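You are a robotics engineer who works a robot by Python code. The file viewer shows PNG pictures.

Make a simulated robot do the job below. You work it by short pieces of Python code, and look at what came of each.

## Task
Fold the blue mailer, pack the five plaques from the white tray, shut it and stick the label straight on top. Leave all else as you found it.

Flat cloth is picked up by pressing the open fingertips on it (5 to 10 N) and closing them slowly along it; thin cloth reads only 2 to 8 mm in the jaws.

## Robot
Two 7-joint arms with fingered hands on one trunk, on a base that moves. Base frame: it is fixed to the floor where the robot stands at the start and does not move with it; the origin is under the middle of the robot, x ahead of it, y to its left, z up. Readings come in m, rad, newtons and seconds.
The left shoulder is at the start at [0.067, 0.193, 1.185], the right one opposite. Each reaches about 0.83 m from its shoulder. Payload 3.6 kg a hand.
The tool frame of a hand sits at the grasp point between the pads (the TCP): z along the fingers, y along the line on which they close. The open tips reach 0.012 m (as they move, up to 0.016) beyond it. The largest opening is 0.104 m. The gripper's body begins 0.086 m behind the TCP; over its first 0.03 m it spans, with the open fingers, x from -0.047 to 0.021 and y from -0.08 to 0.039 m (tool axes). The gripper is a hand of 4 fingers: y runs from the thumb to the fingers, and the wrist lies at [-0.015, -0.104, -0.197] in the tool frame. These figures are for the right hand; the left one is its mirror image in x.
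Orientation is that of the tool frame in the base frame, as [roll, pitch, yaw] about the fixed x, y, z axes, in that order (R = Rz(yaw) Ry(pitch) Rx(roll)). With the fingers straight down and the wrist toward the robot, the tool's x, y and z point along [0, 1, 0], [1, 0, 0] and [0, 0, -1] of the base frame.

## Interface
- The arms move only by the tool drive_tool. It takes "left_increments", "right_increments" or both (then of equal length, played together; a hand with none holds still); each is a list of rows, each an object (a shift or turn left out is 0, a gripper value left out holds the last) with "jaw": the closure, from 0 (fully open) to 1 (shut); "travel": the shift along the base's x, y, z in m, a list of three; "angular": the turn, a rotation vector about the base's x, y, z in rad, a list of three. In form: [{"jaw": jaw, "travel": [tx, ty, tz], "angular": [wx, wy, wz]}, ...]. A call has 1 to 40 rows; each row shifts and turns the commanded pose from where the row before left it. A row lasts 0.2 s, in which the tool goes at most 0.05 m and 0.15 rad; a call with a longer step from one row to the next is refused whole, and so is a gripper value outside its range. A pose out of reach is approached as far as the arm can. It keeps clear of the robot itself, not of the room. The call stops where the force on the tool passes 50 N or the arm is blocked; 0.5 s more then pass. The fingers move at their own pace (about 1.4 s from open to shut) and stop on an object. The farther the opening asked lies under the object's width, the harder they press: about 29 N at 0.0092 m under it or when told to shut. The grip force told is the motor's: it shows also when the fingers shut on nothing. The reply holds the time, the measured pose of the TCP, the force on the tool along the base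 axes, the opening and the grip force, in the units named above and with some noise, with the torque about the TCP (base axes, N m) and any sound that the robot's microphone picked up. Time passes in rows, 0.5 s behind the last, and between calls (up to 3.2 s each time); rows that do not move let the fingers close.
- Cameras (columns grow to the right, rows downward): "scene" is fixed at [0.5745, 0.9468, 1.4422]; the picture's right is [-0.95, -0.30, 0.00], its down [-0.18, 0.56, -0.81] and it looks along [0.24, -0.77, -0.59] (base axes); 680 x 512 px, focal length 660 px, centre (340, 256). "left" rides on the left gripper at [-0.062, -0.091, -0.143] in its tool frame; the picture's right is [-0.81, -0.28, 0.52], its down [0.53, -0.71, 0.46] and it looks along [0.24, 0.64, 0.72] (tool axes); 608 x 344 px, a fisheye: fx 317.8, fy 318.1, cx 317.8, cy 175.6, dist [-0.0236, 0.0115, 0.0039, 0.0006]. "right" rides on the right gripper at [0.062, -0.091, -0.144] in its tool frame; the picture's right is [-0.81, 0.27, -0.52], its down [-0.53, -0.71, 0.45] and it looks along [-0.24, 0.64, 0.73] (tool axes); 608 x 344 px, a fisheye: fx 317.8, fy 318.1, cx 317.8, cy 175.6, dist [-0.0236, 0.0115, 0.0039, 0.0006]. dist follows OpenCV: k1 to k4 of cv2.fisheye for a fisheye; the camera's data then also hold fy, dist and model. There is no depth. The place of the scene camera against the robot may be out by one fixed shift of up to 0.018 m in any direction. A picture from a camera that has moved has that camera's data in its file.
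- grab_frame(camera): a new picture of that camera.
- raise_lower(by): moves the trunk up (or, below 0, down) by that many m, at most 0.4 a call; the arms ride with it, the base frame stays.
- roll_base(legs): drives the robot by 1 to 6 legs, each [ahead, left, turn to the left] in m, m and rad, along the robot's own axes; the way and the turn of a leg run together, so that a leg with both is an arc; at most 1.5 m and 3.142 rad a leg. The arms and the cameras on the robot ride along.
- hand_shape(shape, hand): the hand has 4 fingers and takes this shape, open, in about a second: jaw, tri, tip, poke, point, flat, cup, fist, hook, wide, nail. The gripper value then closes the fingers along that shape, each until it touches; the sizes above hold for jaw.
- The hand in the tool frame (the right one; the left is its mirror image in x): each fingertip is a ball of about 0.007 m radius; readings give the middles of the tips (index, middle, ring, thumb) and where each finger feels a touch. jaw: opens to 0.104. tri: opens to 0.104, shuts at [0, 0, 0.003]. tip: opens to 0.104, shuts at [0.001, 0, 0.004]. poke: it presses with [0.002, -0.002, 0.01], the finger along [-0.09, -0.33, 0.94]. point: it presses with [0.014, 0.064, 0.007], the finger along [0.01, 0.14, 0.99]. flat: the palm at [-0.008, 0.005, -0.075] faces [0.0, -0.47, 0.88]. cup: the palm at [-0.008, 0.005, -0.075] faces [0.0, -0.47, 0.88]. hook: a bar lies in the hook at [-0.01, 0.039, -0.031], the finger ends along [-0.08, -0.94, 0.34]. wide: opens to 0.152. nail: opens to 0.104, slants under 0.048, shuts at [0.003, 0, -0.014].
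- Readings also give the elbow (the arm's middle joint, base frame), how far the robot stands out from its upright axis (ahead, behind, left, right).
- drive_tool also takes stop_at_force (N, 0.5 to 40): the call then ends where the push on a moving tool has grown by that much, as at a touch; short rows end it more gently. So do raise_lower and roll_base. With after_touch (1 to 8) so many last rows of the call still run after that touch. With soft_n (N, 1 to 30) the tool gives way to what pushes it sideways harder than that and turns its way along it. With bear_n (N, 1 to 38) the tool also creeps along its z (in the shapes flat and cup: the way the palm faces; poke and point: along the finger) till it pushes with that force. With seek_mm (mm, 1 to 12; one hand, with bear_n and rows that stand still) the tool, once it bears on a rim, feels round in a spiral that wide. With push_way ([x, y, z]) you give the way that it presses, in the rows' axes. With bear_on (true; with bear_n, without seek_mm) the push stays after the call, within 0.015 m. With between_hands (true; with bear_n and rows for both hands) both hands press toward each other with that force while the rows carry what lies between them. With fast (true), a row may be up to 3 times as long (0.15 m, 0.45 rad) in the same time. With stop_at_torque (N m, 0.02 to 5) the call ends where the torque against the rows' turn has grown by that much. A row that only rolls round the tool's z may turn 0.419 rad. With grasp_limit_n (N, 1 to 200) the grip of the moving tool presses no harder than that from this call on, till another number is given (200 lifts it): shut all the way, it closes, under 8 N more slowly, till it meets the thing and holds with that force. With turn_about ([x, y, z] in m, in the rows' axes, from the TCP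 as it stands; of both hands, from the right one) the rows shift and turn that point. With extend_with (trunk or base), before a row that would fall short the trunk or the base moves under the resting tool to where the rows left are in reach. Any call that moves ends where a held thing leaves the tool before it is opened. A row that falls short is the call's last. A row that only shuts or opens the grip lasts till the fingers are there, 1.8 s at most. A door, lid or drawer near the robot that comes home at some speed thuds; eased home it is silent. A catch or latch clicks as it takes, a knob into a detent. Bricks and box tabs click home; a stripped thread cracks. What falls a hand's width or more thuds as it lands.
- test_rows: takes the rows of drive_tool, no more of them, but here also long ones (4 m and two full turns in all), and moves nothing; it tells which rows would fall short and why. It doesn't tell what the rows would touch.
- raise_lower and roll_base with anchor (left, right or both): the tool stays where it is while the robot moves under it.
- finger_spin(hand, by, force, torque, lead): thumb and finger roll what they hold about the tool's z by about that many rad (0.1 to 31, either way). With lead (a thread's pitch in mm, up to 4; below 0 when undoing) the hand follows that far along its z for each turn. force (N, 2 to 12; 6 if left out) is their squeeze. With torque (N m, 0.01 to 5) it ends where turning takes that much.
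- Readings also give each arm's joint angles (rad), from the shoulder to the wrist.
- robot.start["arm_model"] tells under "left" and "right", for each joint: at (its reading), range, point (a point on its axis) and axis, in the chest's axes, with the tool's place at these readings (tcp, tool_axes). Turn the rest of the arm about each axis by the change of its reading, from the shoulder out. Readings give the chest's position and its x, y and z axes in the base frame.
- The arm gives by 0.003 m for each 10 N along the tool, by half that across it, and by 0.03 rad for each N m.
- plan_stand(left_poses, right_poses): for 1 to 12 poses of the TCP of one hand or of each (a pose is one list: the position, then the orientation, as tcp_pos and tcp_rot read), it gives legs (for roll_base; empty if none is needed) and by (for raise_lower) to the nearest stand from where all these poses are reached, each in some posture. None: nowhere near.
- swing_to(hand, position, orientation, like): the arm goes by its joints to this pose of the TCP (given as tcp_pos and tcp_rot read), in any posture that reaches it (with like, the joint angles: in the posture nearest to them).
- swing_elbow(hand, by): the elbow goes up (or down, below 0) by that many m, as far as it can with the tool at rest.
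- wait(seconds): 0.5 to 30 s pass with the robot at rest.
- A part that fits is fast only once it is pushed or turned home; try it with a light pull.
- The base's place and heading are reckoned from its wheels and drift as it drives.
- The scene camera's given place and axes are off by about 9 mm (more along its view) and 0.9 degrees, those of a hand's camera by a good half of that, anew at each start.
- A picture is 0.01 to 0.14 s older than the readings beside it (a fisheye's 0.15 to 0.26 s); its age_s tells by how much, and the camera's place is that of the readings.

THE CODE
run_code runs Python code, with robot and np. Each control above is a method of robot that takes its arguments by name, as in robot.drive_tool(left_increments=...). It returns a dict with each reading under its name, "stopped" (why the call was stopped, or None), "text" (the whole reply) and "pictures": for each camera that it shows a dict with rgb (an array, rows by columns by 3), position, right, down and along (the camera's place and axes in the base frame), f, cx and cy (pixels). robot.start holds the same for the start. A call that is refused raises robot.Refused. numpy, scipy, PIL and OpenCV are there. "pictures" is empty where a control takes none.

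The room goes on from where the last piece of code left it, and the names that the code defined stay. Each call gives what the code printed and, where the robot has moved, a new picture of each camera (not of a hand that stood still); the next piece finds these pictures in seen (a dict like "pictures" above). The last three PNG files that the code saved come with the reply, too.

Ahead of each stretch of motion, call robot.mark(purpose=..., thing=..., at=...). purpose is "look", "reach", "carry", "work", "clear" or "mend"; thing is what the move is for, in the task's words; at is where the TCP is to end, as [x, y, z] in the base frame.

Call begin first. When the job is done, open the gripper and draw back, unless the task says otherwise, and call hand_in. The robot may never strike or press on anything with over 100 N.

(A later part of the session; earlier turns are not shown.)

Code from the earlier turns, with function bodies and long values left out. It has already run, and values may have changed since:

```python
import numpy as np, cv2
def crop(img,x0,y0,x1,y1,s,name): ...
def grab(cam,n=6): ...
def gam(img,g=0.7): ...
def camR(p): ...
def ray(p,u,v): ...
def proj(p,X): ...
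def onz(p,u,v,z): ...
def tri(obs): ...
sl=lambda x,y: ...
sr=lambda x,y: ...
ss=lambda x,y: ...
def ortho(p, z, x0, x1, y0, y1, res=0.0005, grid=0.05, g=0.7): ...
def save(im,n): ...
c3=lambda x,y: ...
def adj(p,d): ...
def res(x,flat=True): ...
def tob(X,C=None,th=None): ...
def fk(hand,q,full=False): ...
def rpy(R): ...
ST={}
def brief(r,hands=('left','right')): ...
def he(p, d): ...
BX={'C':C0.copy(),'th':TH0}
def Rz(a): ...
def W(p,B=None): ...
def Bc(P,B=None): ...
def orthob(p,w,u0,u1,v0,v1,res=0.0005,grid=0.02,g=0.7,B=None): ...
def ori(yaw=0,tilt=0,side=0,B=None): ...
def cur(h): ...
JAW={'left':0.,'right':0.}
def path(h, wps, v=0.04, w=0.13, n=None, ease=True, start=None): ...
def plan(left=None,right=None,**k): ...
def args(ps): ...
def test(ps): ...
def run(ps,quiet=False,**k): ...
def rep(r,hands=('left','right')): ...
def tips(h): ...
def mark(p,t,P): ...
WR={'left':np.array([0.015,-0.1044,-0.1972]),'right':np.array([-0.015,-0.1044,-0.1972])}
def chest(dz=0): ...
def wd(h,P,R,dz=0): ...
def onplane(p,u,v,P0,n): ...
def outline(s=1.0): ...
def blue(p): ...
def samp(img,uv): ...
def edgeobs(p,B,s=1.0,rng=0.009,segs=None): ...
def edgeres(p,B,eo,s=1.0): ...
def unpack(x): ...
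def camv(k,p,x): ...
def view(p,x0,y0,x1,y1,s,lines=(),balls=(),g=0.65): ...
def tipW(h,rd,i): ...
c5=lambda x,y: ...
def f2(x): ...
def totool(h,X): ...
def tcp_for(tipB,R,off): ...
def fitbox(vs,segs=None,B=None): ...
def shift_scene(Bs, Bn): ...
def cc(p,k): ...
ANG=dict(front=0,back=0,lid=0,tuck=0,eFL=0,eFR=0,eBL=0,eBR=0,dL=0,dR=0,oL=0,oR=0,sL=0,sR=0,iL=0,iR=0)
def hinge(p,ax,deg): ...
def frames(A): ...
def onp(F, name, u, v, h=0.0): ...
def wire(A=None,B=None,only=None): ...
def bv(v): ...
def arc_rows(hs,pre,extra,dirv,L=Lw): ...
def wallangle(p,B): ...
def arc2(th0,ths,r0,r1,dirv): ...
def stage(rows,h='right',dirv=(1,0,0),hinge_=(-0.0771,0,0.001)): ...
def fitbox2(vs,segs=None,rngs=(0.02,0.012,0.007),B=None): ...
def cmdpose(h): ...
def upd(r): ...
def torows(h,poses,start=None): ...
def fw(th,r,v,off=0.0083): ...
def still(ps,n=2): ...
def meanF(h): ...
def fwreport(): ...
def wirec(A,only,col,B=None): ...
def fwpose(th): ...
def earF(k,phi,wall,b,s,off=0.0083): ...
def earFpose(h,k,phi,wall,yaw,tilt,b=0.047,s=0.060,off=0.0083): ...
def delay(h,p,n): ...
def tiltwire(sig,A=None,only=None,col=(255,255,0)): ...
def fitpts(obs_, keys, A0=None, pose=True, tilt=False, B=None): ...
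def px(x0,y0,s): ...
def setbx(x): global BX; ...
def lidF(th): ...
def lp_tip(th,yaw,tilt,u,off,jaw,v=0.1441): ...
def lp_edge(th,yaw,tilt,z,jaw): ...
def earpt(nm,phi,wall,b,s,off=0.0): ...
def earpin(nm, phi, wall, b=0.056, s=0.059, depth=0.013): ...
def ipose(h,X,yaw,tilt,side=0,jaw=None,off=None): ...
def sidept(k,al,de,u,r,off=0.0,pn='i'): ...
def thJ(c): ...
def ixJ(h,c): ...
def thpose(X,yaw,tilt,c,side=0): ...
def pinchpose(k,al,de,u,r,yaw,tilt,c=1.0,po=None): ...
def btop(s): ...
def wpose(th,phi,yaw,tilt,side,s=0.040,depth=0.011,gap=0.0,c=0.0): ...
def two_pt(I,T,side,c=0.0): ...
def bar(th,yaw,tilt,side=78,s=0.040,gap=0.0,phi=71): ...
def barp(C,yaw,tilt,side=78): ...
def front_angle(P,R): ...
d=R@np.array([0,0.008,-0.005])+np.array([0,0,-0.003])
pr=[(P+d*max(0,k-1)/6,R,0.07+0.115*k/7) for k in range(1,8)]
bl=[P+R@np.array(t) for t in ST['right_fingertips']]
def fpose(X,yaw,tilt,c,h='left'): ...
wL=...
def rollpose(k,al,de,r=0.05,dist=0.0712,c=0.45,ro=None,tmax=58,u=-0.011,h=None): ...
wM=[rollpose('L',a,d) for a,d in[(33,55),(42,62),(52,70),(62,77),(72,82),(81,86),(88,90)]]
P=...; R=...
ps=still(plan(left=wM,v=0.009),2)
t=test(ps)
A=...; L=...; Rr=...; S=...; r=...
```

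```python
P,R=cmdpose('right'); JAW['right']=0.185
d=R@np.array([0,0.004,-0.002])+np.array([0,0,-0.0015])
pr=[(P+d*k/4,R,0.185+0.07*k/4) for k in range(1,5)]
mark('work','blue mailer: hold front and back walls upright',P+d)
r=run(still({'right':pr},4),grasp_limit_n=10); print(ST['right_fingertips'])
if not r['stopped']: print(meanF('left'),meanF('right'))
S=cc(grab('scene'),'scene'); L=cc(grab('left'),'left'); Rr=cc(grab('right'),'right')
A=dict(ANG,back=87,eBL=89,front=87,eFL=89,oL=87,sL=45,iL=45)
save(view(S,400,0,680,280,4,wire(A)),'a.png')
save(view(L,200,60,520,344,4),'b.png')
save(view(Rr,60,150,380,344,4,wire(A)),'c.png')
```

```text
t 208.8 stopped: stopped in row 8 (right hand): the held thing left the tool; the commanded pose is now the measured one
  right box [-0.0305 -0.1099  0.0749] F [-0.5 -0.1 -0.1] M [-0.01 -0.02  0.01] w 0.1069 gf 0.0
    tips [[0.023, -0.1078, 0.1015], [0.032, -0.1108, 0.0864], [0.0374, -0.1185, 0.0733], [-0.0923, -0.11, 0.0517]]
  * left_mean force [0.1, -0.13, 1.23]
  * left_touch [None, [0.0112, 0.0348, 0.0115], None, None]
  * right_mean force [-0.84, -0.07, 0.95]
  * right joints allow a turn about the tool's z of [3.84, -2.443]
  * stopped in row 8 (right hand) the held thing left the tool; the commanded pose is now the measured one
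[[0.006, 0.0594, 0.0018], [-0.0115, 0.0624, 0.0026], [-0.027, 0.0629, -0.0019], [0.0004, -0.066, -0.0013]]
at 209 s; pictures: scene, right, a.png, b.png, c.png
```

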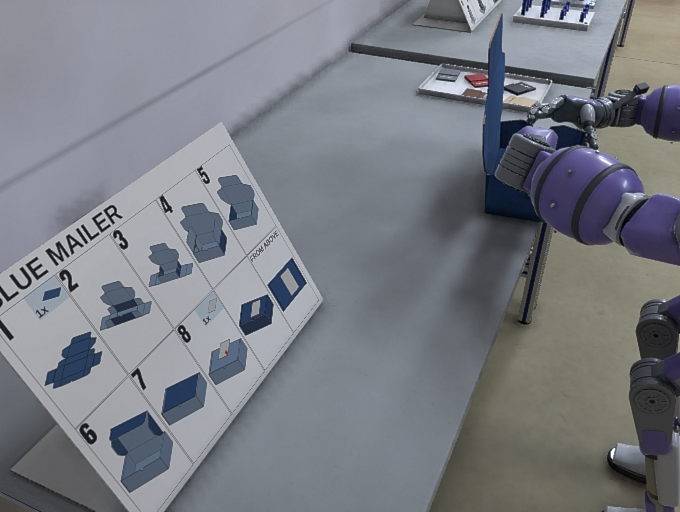

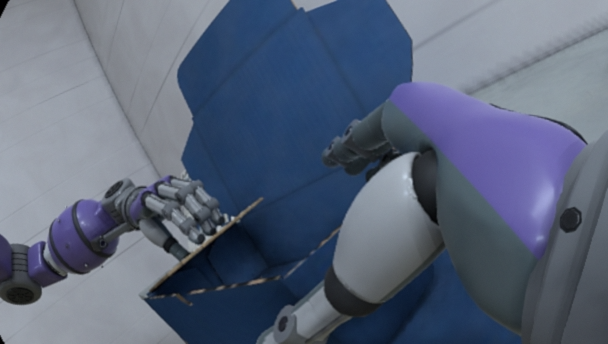

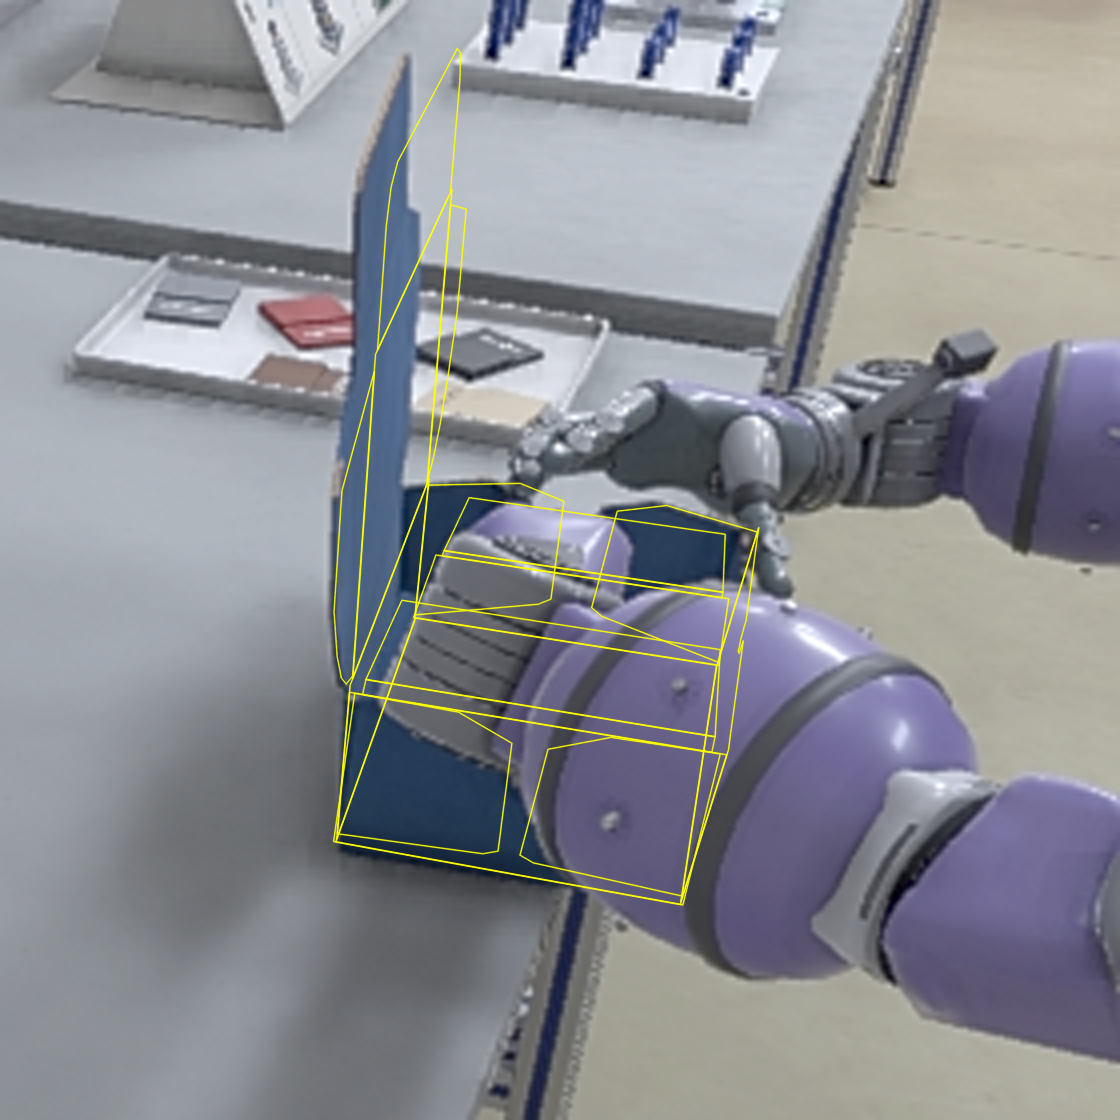

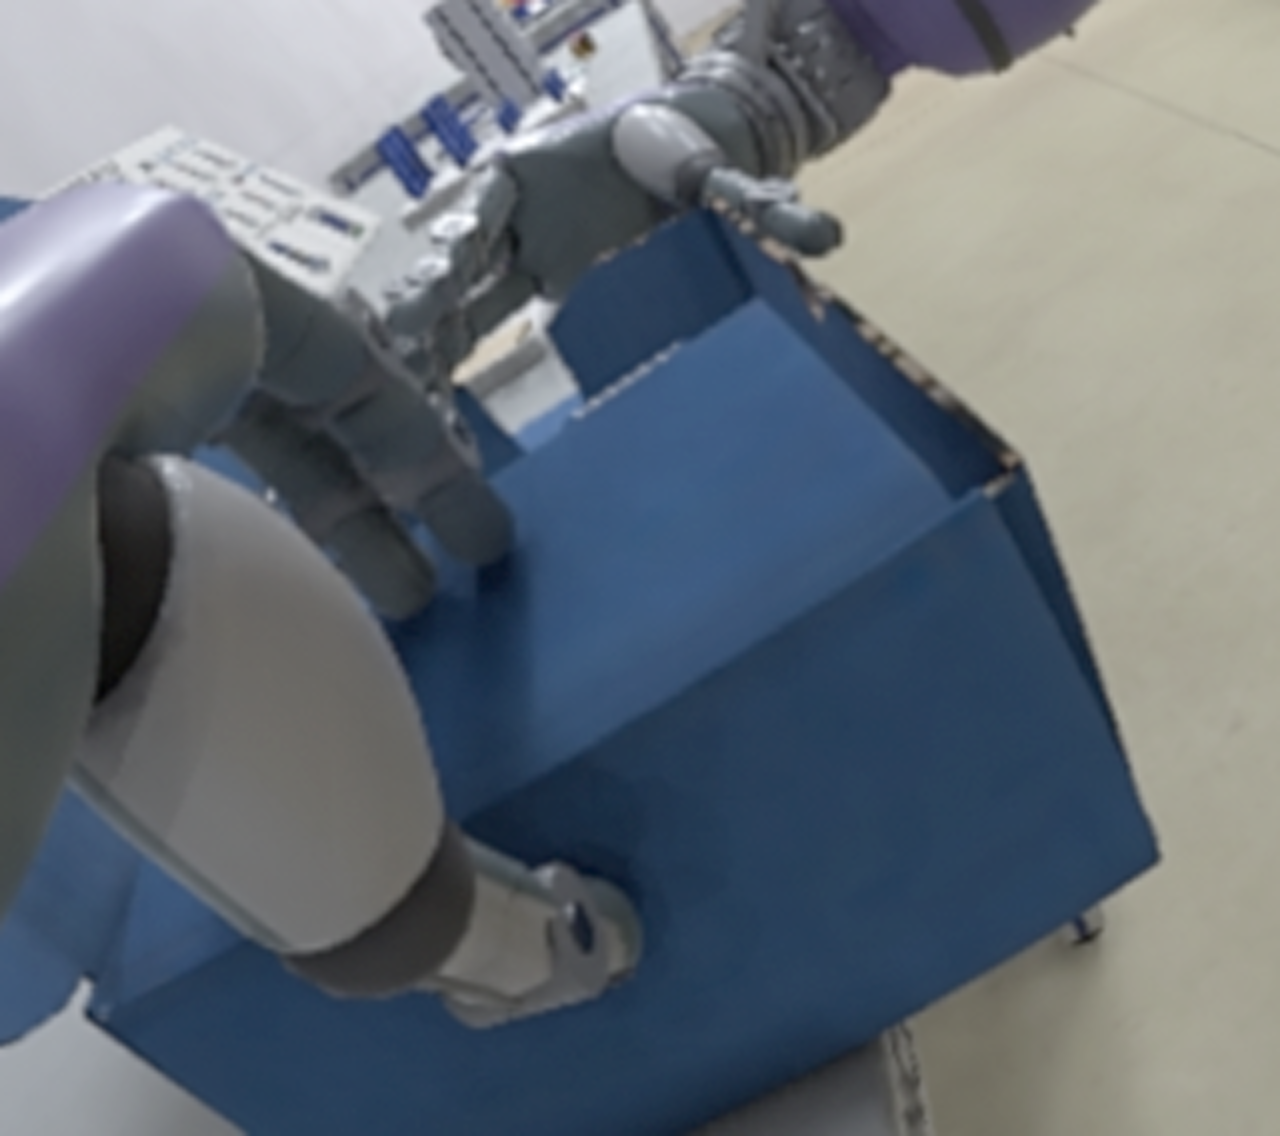

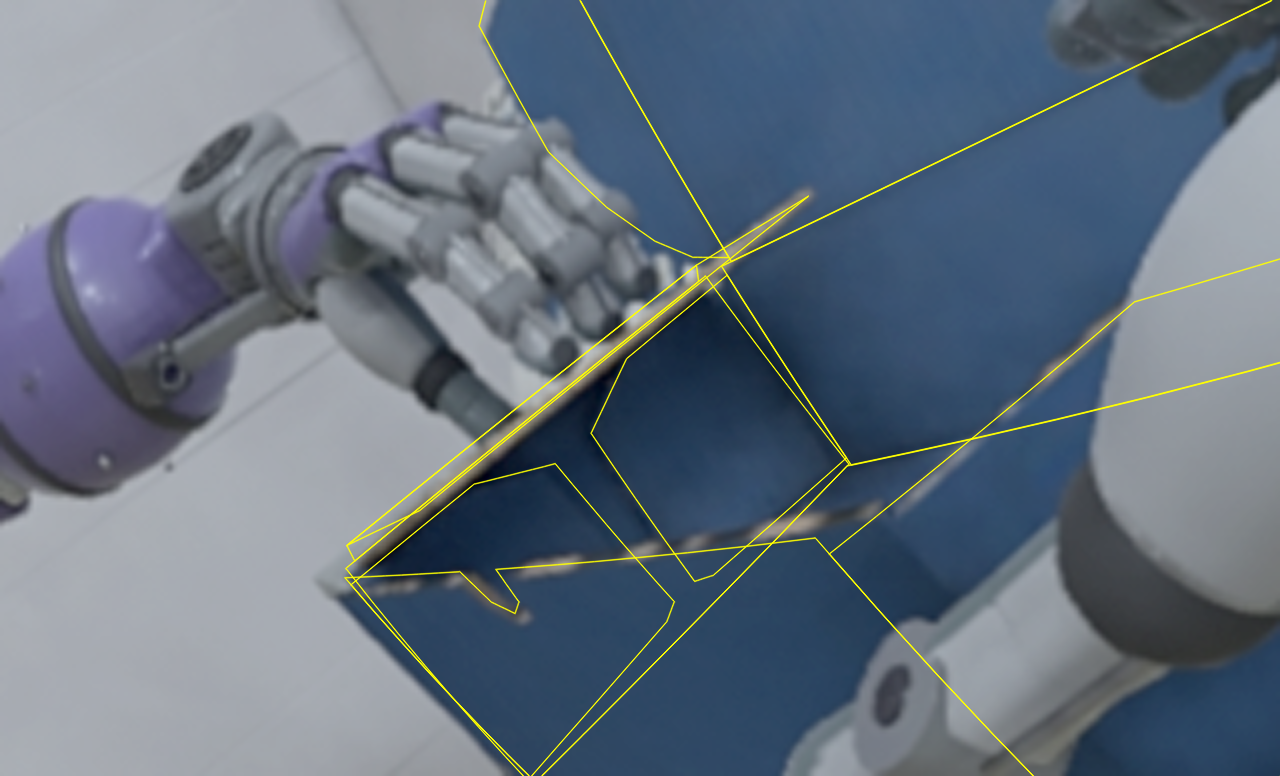

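```python
a=px(200,60,4);b=px(60,150,4);c=px(400,0,4)
ob=[(L,'base',(-0.0775,0.12),a(1160,860)),(L,'front',(-0.157,0.1175),a(1021,466)),(L,'oL',(-0.0785,0.2005),a(990,497)),(L,'iL',(-0.0715,0.283),a(759,297)),(L,'front',(-0.157,-0.1175),a(709,204)),(L,'back',(0.158,0.1175),a(88,1012)),
(Rr,'front',(-0.157,-0.1175),b(884,510)),(Rr,'front',(-0.157,0.1175),b(343,594)),(Rr,'iL',(0.0715,0.283),b(812,191)),(Rr,'iL',(-0.0715,0.283),b(376,560)),
(S,'base',(0.0775,0.12),c(339,851)),(S,'dR',(0.278,-0.18),c(419,212)),(S,'lid',(0.1588,-0.111),c(403,490)),(S,'dL',(0.224,0.18),c(331,610))]
ks=['back','front','oL','iL']
x=fitpts(ob,ks,dict(ANG,back=86,eBL=89,front=85,eFL=89,oL=87,sL=45,iL=45))
setbx(x); ANG.update(dict(zip(ks,x[4:]))); ANG.update(eBL=89,eFL=89,sL=45)
print(tips('left'),tips('right'))
save(view(S,400,0,680,280,4,wire()),'a.png')
save(view(L,0,0,608,344,2,wire()),'b.png')
save(view(Rr,0,0,608,344,2,wire()),'c.png')
```

```text
du dv [0.0028 0.0033] yaw 2.72 tilt 0.00 {'back': 84.4, 'front': 86.2, 'oL': 86.0, 'iL': 45.3} res [0.6, -3.2, -4.0, -3.4, 2.2, -2.6, 4.3, 2.5, -1.3, -2.2, -2.5, -2.2, -6.9, -3.2, -1.8, -2.0, -5.0, 2.5, 10.5, -13.5, 0.2, -0.1, 1.1, -0.2, -0.2, -1.2, -0.5, 2.7]
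{'C': array([ 0.545 , -0.2391]), 'th': np.float64(0.002639389264360588)} 0.1512258653400008
[[-0.0067  0.0664  0.0955]
 [ 0.01    0.066   0.0954]
 [ 0.0271  0.0664  0.0983]
 [ 0.0022  0.1297  0.0589]] [[ 0.0149 -0.112   0.1015]
 [ 0.0237 -0.1154  0.0864]
 [ 0.0288 -0.1233  0.0733]
 [-0.1003 -0.1087  0.0517]]
at 209 s; pictures: a.png, b.png, c.png
```

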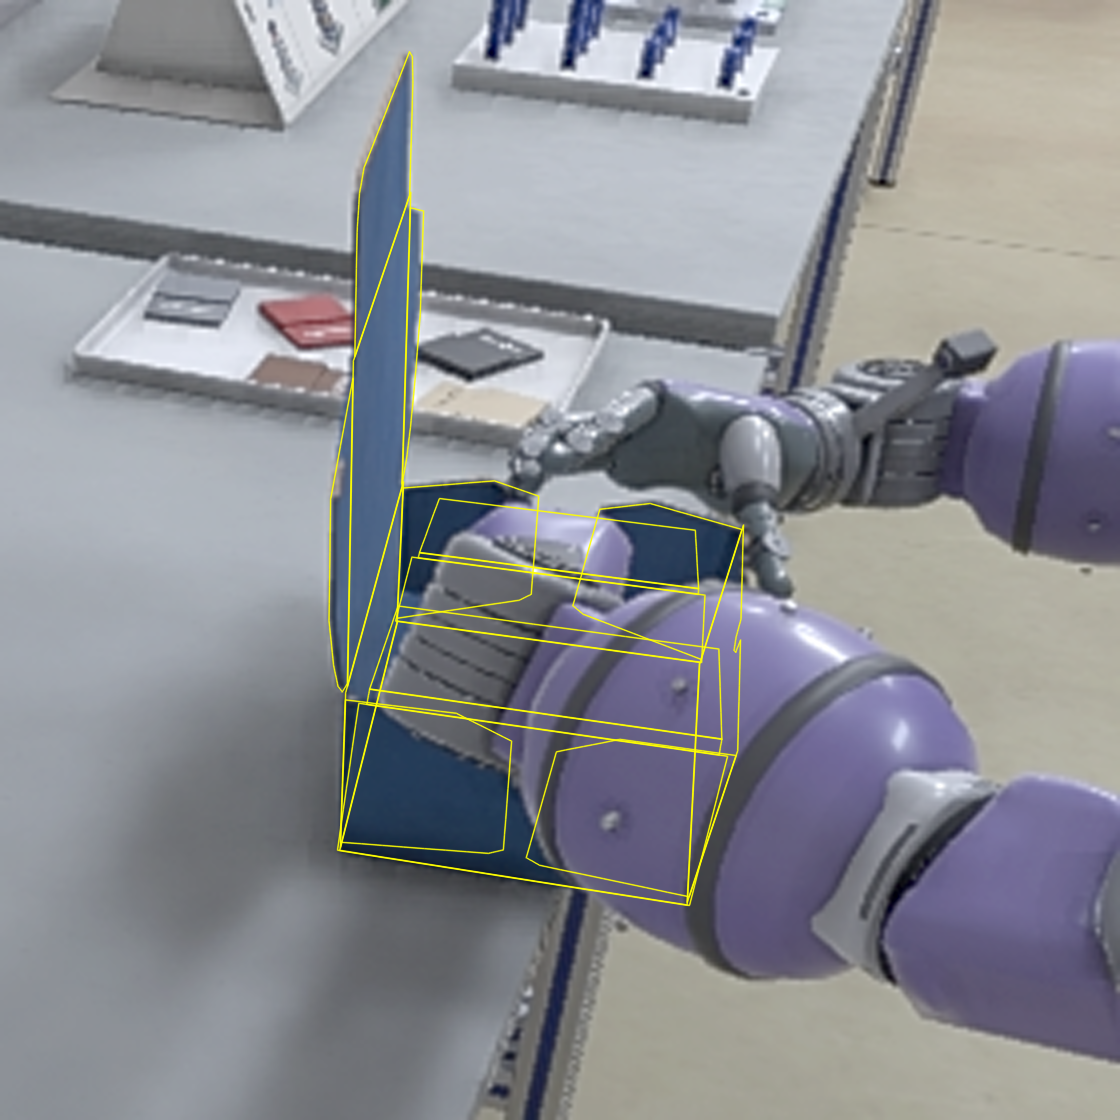

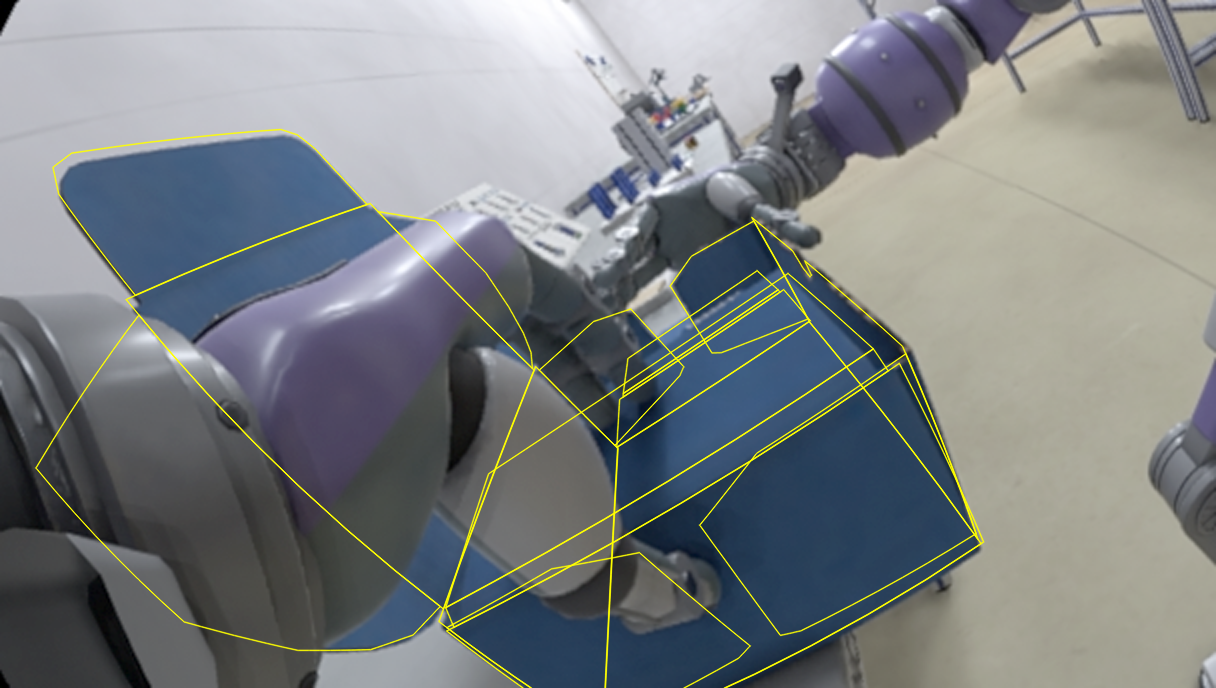

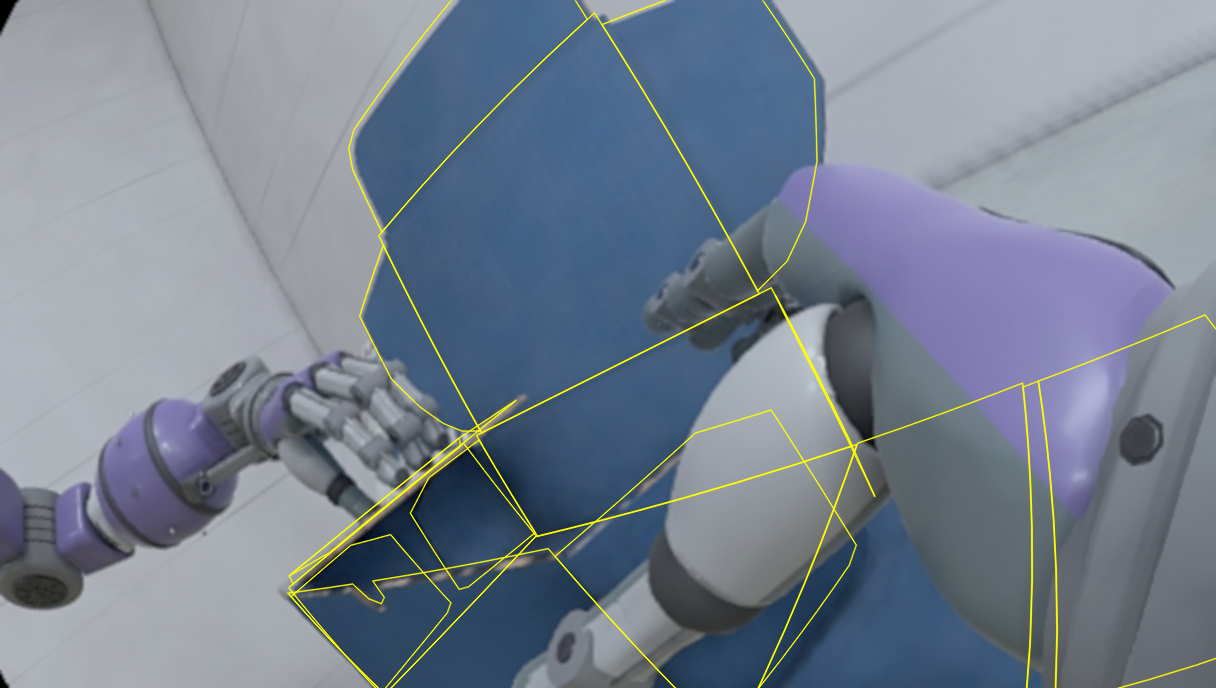

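```python
S2=cc(grab('scene',12),'scene'); L2=cc(grab('left',12),'left'); R2=cc(grab('right',12),'right')
P,R=cur('right'); bl=[P+R@np.array(t) for t in ST['right_fingertips']]
save(view(S2,490,95,610,165,10,(),bl,g=0.5),'a.png')
save(view(L2,280,100,400,200,10,(),bl,g=0.5),'b.png')
save(view(R2,120,180,300,330,7,g=0.35),'c.png')
```

```text
at 209 s; pictures: a.png, b.png, c.png
```

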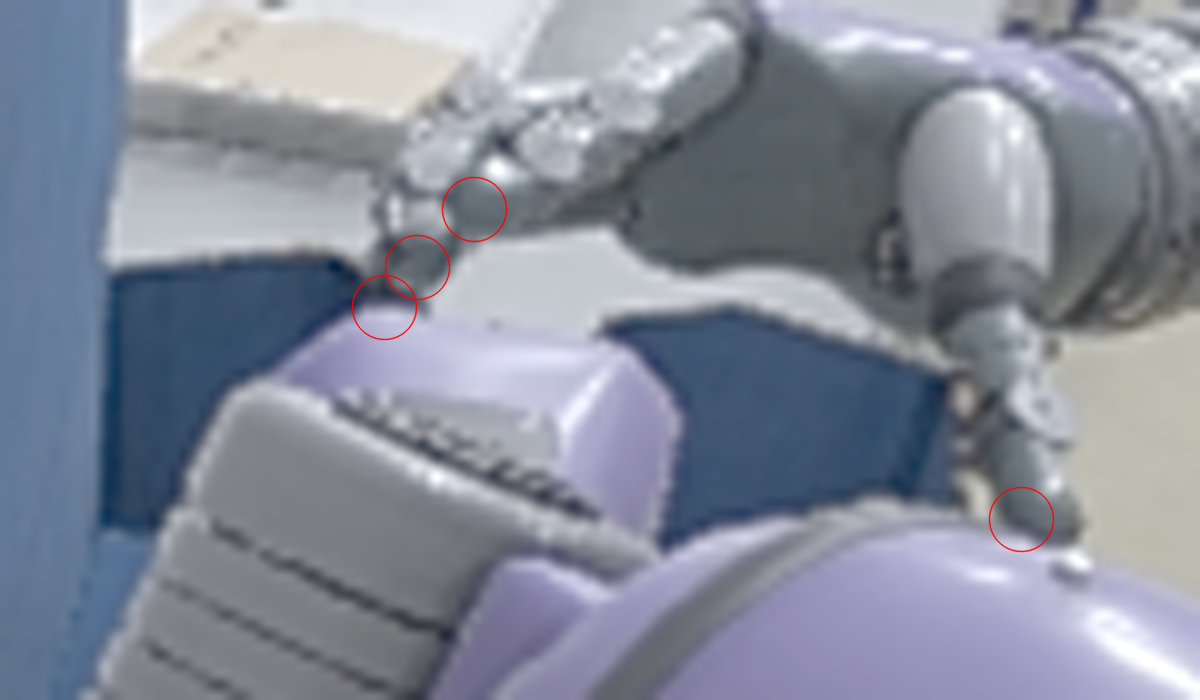

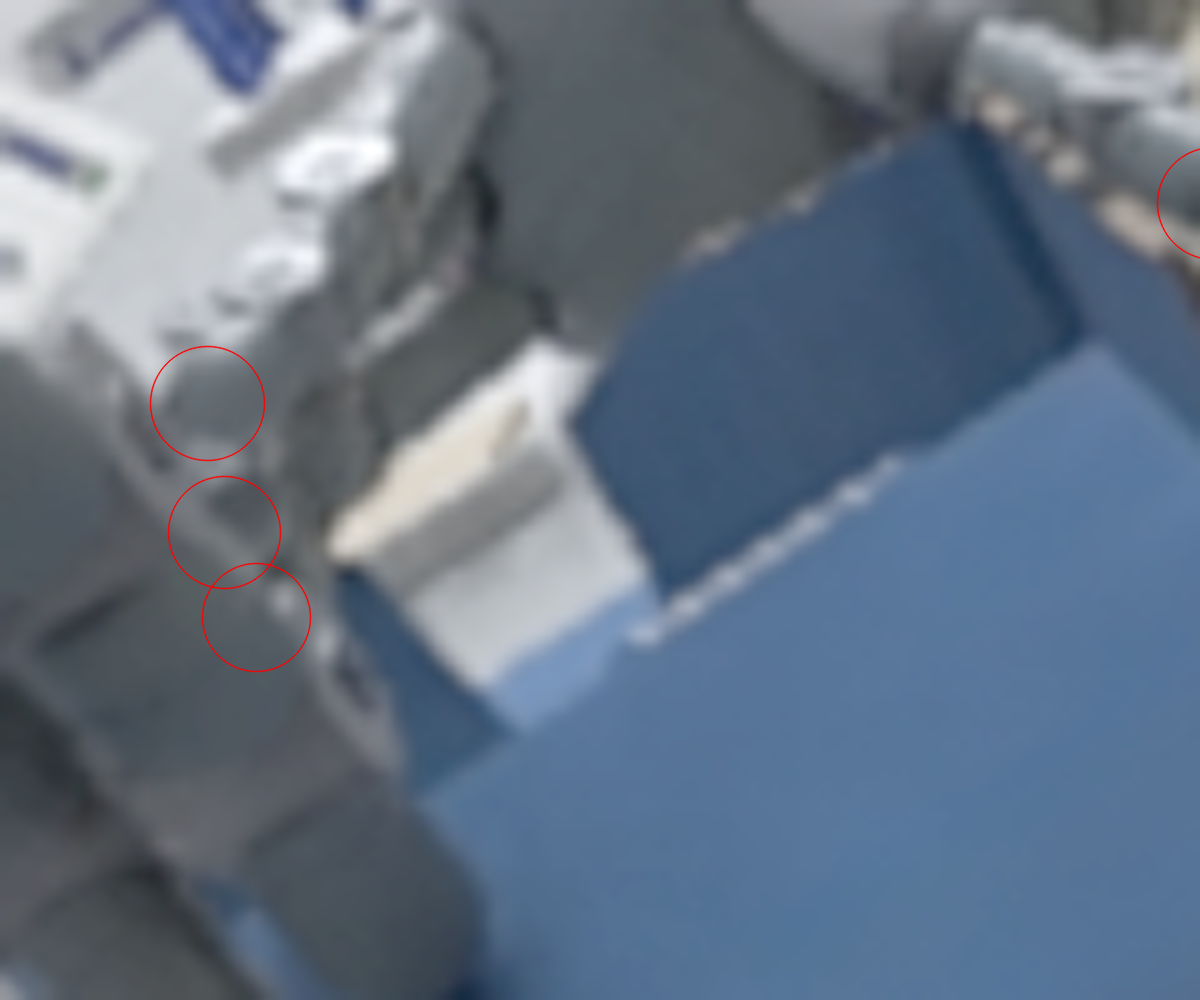

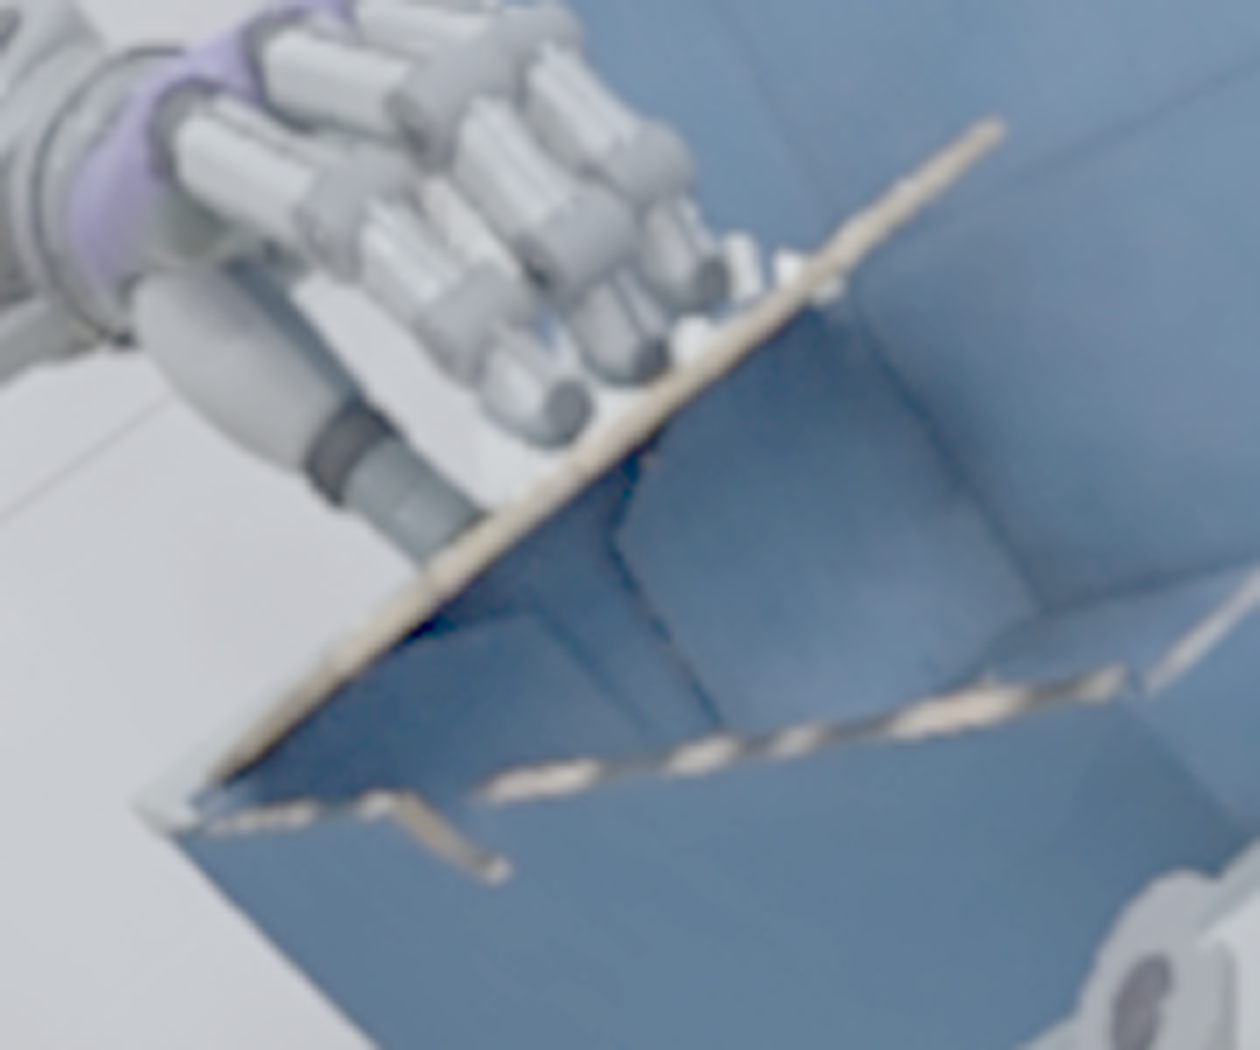

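```python
UU=-0.006
sch=[(88.5,101,0.057),(89.5,115,0.051),(90,130,0.044),(90,148,0.037),(90,166,0.032),(90,180,0.030)]
wN=[rollpose('L',a_,d_,r=0.051,ro=ro,u=UU) for a_,d_,ro in sch]
for P,R,j in wN: print(Bc(P+R@ixJ('left',j)),Bc(P+R@thJ(j)),round(j,2),np.degrees(np.arcsin((Rz(BX['th']).T@R)[2,1])).round(1),round(wd('left',P,R),3))
pl=path('left',wN,v=0.006); pl+=[(pl[-1][0],pl[-1][1],1.0)]*4
t=test({'left':pl})
if 'every row' in t:
    mark('work','blue mailer: left inner wall',wN[-1][0])
    r=run({'left':pl},grasp_limit_n=12,stop_at_force=15); rep(r,['right']); print(r['text'][-400:])
    S=cc(grab('scene'),'scene'); L=cc(grab('left'),'left'); Rr=cc(grab('right'),'right')
    A=dict(ANG,oL=90,sL=90,iL=90)
    save(view(L,0,0,608,344,2,wire(A)),'b.png')
    save(view(Rr,60,150,380,344,4,wire(A),g=0.45),'c.png')
```

```text
[-0.006   0.0649  0.0847] [0.     0.129  0.0582] 0.48 23.3 0.371
[-0.006   0.0648  0.0707] [0.     0.1279 0.0524] 0.51 17.1 0.366
[-0.006   0.0692  0.0572] [0.     0.1274 0.0455] 0.57 12.3 0.364
[-0.006   0.0792  0.0439] [0.     0.1273 0.0386] 0.68 7.5 0.363
[-0.006   0.0926  0.0344] [0.     0.1272 0.0336] 0.81 2.9 0.362
[-0.006   0.1046  0.0301] [0.     0.1271 0.0316] 0.93 -1.3 0.36
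{'left': 15} every row is in reach
left fingertips at the last pose, as now bent (base frame): [[0.539, -0.16, 0.81], [0.556, -0.16, 0.81], [0.573, -0.16, 0.813], [0.545, -0.087, 0.813]]
t 209.6 stopped: stopped in row 1 (right hand): the held thing left the tool; the commanded pose is now the measured one
  left box [0.0011 0.0993 0.081 ] F [1.  0.5 1.9] M [-0.03 -0.04  0.05] w 0.0575 gf 0.0
    tips [[-0.0068, 0.0676, 0.0957], [0.0101, 0.0669, 0.0959], [0.0279, 0.0663, 0.099], [0.0032, 0.1296, 0.0594]]
  * left_touch [None, [0.0123, 0.0347, 0.0121], None, None]
  * left joints allow a turn about the tool's z of [2.618, -0.524]
  * stopped in row 1 (right hand) the held thing left the tool; the commanded pose is now the measured one
t 209.6 stopped: stopped in row 1 (right hand): the held thing left the tool; the commanded pose is now the measured one
  right box [-0.0386 -0.1114  0.075 ] F [-0.3  0.   0.8] M [-0.02  0.04 -0.01] w 0.1104 gf 0.0
    tips [[0.0168, -0.112, 0.102], [0.0249, -0.1162, 0.0874], [0.0288, -0.1232, 0.0734], [-0.098, -0.1085, 0.0522]]
  * left_touch [None, [0.0123, 0.0347, 0.0121], None, None]
  * left joints allow a turn about the tool's z of [2.618, -0.524]
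  * stopped in row 1 (right hand) the held thing left the tool; the commanded pose is now the measured one
e tool's z of: [2.618, -0.524]
trunk travel left (down, up): [-0.419, 0.118]
robot x, y, heading: [0.1501, -0.1909, -0.125]
stands out: [0.453, 0.26, 0.516, 0.378]
chest position: [0.2009, -0.1988, 1.1951]
chest axes: [[0.8865, -0.1148, -0.4483], [0.1284, 0.9917, 0.0], [0.4446, -0.0575, 0.8939]]
stopped in row 1 (right hand): the held thing left the tool; the commanded pose is now the measured one
at 210 s; pictures: scene, right, b.png, c.png
```

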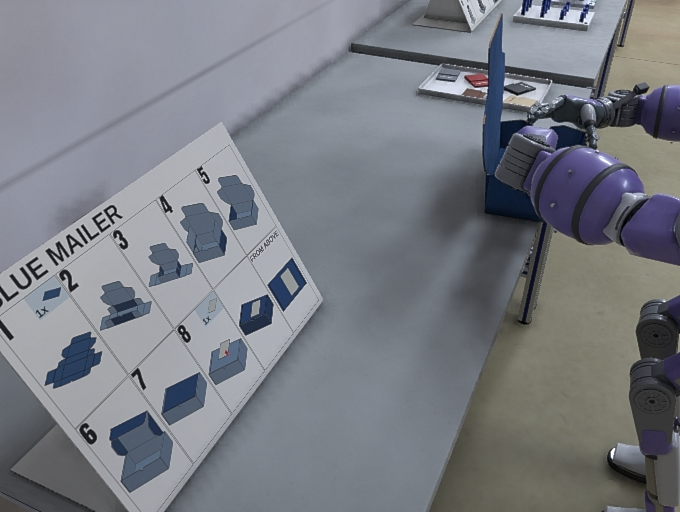

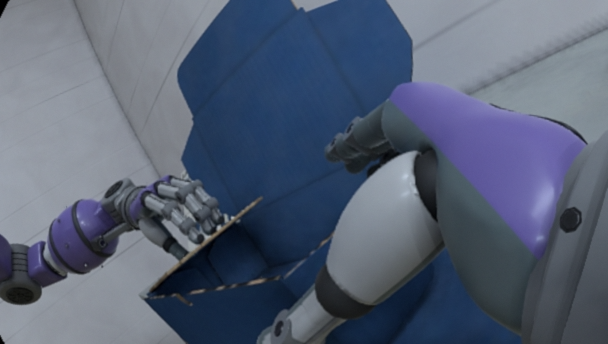

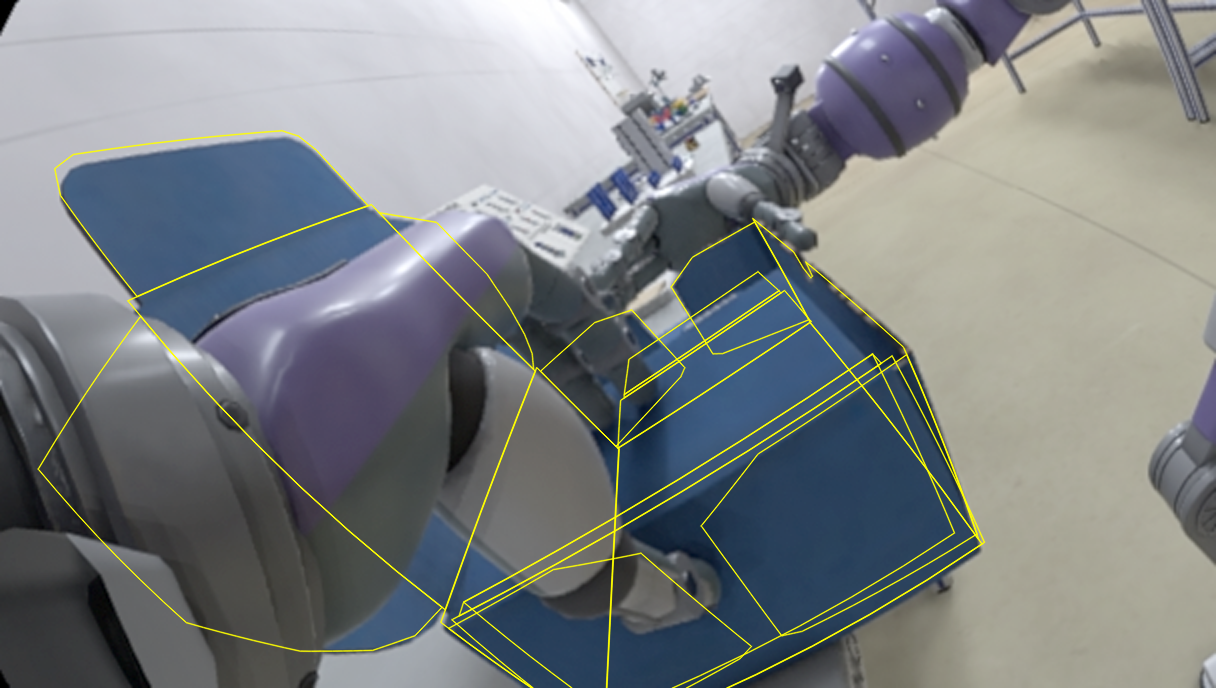

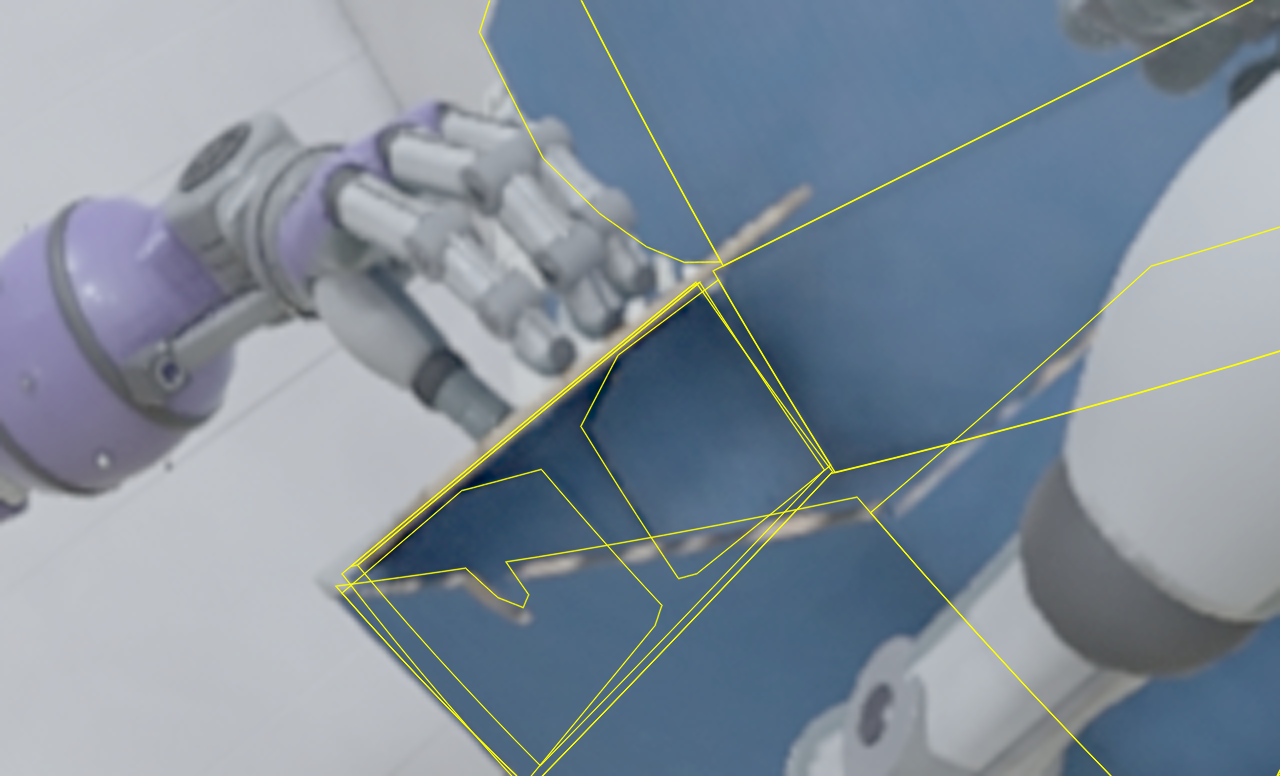

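```python
import re
def run(ps,quiet=False,**k):
    r=upd(robot.drive_tool(**args(ps),**k))
    m=re.search(r'stopped in row (\d+)',r.get('stopped') or '')
    for h,p in ps.items():
        i=min(len(p),int(m.group(1)))-1 if m else -1
        if p[i][2] is not None: JAW[h]=p[i][2]
    if not quiet: rep(r,list(ps))
    return r
JAW['left']=0.45
pl=path('left',wN,v=0.006); pl+=[(pl[-1][0],pl[-1][1],1.0)]*4
P,R=cur('right'); pr=[(P+np.array(bv([-0.002,0,0])),R,0.215)]*len(pl)
r=run({'left':pl,'right':pr},grasp_limit_n=12,stop_at_force=15)
S=cc(grab('scene'),'scene'); L=cc(grab('left'),'left'); Rr=cc(grab('right'),'right')
A=dict(ANG,oL=90,sL=90,iL=90)
save(view(L,0,0,608,344,2,wire(A)),'b.png')
save(view(Rr,60,150,380,344,4,wire(A),g=0.45),'c.png')
```

```text
t 213.3 stopped: None
  left box [-0.0008  0.1136  0.0369] F [ 0.2 -0.4  6.4] M [-0.05  0.02 -0.01] w 0.0198 gf 12.1
    tips [[-0.006, 0.0974, 0.0317], [0.0105, 0.0974, 0.0328], [0.0272, 0.0929, 0.0365], [-0.0013, 0.1291, 0.0359]]
  right box [-0.0408 -0.1124  0.076 ] F [ 0.5  0.6 -0.3] M [-0.02 -0.01 -0.01] w 0.1155 gf 0.1
    tips [[0.0178, -0.115, 0.1052], [0.0255, -0.1191, 0.0906], [0.0298, -0.1269, 0.0758], [-0.1039, -0.1107, 0.0541]]
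  * left_mean force [0.06, -0.92, 5.65]
  * left_touch [[-0.0061, 0.0107, 0.005], [0.0112, 0.011, 0.0052], None, [0.0001, -0.0103, 0.0024]]
  * right_mean force [-0.24, 0.28, -0.04]
  * left joints allow a turn about the tool's z of [3.142, -2.618]
  * right joints allow a turn about the tool's z of [3.84, -2.618]
at 213 s; pictures: scene, right, left, b.png, c.png
```

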